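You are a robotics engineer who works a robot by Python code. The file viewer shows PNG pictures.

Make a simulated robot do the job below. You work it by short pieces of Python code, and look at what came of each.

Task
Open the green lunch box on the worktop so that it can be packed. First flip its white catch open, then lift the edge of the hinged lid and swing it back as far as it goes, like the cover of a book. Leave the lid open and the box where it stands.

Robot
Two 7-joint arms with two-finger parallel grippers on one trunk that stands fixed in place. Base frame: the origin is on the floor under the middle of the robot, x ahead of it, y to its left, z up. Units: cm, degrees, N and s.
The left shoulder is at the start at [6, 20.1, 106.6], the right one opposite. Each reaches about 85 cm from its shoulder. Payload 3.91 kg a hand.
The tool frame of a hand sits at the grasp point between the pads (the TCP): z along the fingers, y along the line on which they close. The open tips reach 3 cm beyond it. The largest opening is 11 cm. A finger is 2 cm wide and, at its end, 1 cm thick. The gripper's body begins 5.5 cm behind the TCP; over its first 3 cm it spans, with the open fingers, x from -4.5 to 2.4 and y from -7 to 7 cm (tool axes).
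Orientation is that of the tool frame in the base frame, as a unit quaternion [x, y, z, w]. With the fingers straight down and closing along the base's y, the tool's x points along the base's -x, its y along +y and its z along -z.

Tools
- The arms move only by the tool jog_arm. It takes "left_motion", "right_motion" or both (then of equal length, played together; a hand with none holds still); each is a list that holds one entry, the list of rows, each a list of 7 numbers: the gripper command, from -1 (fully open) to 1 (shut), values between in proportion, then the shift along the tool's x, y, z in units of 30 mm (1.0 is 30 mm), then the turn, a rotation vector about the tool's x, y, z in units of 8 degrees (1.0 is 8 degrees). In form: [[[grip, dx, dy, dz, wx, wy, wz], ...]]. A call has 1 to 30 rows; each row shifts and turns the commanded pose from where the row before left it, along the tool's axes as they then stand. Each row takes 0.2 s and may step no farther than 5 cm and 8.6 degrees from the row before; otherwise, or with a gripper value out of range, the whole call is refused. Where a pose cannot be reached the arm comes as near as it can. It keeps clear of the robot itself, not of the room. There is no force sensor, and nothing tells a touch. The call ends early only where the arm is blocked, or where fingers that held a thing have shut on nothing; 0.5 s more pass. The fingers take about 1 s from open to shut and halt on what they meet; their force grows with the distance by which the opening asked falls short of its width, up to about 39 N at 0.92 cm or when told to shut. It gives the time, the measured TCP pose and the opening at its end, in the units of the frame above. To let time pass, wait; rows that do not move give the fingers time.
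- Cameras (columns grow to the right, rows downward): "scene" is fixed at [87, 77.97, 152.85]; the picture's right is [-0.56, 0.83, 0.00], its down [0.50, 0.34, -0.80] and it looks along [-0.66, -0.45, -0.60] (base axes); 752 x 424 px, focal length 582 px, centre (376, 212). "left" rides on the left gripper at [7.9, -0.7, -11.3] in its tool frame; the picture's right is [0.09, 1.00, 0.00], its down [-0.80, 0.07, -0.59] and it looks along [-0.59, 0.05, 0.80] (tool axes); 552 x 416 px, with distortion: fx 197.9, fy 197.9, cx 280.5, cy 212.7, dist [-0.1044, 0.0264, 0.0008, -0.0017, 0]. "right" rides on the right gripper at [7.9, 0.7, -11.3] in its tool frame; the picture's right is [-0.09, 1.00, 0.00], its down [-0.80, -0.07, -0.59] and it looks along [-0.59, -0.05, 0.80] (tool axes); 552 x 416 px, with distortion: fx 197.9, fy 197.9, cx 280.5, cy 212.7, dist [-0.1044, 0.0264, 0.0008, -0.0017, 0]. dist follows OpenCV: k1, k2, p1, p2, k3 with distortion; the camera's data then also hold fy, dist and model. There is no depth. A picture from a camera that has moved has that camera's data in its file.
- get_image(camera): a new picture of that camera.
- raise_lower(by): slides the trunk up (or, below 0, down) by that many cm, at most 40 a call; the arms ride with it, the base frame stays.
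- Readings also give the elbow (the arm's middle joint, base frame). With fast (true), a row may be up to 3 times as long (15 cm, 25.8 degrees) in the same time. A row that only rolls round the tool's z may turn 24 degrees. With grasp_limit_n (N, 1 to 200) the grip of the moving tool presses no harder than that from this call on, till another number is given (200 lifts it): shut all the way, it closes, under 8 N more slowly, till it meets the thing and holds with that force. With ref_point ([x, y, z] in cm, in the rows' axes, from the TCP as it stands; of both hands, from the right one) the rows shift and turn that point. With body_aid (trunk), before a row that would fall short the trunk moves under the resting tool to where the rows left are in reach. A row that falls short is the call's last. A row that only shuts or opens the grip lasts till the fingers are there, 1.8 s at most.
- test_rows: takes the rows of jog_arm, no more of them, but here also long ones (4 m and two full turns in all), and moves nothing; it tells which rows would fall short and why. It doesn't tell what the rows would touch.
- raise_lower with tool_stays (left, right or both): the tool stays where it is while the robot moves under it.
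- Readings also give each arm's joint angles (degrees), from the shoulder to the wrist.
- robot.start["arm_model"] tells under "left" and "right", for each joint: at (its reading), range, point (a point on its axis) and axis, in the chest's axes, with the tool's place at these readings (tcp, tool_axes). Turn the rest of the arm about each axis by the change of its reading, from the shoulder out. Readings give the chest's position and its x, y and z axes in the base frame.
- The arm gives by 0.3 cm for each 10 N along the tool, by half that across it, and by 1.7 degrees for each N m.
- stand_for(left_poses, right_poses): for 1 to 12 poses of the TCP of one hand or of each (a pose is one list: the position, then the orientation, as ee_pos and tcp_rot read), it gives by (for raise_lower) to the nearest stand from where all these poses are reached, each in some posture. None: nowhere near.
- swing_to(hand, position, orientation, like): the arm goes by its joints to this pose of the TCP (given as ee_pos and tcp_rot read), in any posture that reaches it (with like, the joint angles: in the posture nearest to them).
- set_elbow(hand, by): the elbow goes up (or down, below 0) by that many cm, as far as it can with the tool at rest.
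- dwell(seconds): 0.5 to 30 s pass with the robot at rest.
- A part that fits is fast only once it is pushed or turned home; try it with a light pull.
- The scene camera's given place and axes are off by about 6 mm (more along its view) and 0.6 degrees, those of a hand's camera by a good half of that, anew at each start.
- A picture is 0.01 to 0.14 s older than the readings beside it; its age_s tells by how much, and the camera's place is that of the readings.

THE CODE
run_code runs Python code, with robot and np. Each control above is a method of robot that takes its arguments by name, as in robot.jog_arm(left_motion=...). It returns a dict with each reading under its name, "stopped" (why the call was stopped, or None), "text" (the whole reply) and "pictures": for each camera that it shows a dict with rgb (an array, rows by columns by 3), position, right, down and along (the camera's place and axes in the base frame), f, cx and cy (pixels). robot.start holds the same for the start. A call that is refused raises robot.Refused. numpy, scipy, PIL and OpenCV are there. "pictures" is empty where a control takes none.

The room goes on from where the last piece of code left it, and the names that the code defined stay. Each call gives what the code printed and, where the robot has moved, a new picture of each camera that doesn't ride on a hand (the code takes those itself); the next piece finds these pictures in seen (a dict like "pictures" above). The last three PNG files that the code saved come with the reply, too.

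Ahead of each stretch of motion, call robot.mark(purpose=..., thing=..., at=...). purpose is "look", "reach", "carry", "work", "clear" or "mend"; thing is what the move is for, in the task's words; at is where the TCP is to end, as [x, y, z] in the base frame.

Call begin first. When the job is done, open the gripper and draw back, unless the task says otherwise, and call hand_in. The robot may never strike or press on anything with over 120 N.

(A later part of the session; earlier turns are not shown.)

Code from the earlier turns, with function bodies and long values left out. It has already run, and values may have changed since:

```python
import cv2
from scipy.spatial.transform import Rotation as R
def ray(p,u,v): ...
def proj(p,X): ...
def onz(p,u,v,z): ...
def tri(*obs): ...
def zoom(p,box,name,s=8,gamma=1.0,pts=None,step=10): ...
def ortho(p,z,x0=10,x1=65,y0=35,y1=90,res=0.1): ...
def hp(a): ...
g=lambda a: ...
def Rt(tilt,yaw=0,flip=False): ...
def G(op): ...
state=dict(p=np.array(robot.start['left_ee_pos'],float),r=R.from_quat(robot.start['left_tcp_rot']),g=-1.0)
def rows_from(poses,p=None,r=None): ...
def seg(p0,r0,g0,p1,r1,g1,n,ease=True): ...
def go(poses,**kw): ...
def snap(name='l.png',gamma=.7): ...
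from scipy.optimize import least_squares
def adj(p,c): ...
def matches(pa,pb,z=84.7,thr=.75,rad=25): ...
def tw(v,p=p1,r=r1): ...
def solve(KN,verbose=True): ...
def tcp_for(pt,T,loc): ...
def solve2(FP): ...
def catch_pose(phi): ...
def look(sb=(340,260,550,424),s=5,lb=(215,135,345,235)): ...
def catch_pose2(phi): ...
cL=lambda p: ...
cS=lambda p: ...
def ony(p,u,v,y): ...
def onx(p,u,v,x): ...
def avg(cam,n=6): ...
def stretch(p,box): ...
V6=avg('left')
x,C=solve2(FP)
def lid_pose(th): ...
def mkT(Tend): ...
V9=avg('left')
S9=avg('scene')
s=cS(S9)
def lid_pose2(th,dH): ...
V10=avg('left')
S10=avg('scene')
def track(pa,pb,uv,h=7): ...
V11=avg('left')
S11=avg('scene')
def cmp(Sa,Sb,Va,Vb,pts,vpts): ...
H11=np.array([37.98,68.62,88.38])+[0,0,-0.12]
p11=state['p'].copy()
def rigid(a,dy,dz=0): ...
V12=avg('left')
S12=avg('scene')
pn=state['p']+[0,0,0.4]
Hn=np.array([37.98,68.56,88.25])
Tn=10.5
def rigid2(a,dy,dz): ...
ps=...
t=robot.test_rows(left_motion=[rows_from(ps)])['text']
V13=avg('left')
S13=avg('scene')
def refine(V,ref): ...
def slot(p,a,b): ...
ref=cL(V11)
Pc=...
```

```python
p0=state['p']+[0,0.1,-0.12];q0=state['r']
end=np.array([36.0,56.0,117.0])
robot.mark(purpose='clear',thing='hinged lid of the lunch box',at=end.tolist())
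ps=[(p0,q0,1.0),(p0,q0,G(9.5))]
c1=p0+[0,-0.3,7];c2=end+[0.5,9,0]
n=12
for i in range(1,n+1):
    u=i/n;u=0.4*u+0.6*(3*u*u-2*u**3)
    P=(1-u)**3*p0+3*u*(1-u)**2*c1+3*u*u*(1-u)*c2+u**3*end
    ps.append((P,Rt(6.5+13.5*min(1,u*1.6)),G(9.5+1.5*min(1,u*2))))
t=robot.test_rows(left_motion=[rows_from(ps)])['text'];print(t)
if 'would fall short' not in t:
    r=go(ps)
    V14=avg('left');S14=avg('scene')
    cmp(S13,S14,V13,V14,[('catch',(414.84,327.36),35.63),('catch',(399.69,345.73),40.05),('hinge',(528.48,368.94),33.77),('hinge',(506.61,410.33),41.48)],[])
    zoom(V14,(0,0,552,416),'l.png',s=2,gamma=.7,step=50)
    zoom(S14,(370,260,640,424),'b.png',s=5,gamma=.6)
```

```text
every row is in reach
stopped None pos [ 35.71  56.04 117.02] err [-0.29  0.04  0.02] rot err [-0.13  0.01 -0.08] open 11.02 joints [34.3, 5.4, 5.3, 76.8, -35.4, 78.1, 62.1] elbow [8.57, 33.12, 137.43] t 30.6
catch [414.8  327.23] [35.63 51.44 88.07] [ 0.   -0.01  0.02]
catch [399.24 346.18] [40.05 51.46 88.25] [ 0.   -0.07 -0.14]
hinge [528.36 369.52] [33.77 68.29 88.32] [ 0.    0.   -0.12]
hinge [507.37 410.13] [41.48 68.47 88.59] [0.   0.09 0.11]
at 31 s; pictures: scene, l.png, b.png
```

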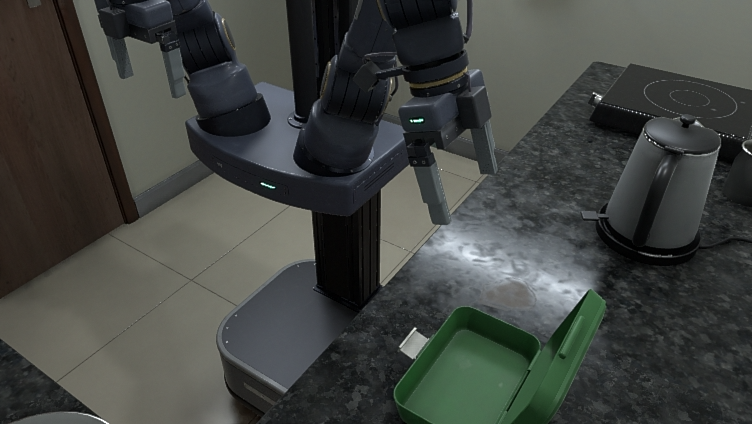

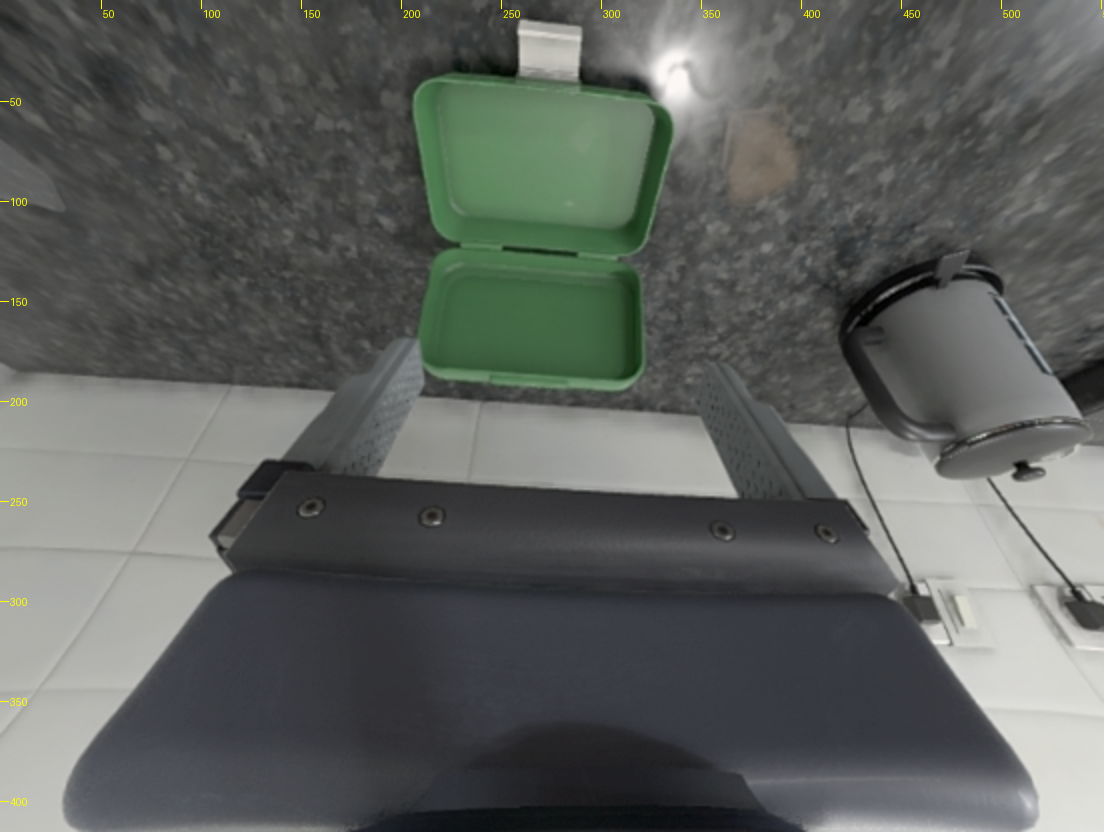

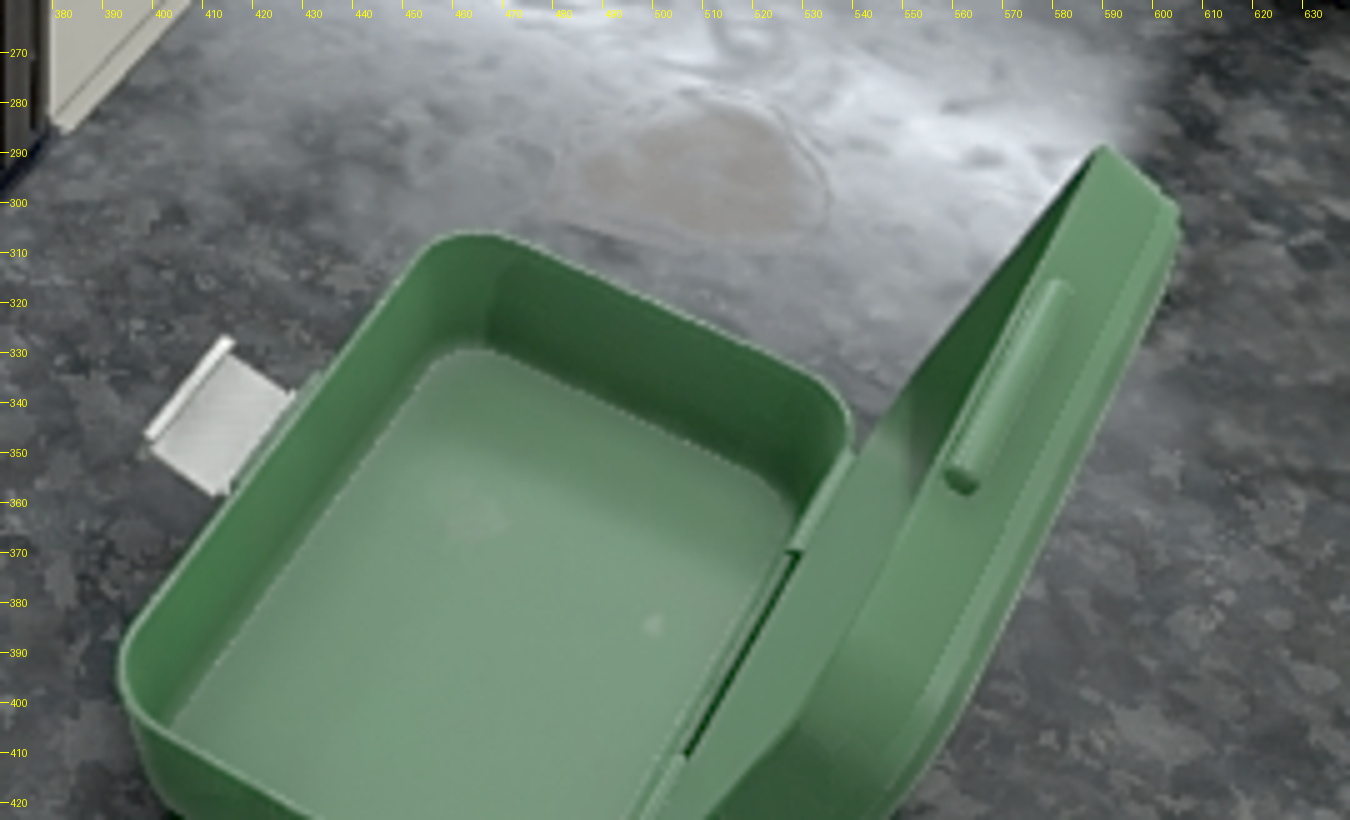

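```python
def edge(Sx,rows,lo,hi,last=True):
    a=Sx['rgb'].astype(float);g=(a[...,1]-a[...,0])/(a.sum(2)+1);out=[]
    for v in rows:
        l=g[v,lo:hi];idx=np.where(l>.08)[0]
        k=idx[-1] if last else idx[0]-1
        out.append(lo+k+(l[k]-.08)/(l[k]-l[k+1]))
    return np.mean(out)
for nm,Sx in [('11',S11),('12',S12),('13',S13),('14',S14)]:
    print(nm,'lid back edge %.2f'%edge(Sx,range(375,400),540,620),'base front edge %.2f'%edge(Sx,range(364,380),385,430,False))
Hs=slot(S14,(528.4,369.5),(506.6,410.5));Hv=slot(V14,(251,123),(288,126))
H,e=tri((s,*Hs),(cL(V14),*Hv));print('hinge',H,e)
P=onx(s,561.8,355.5,41.3);print('lip',P,'lid angle',90+np.degrees(np.arctan2(P[1]-H[1],P[2]-H[2]))-2.3)
```

```text
11 lid back edge 571.07 base front edge 406.66
12 lid back edge 572.42 base front edge 405.57
13 lid back edge 567.56 base front edge 403.86
14 lid back edge 568.99 base front edge 403.99
hinge [37.64 68.34 88.55] [0.12, 0.12]
lip [ 41.3   72.75 102.08] lid angle 105.7688235331309
at 31 s; pictures: none, as the robot has not moved
```

Request:
hand_in()

```text
Handed in.
```

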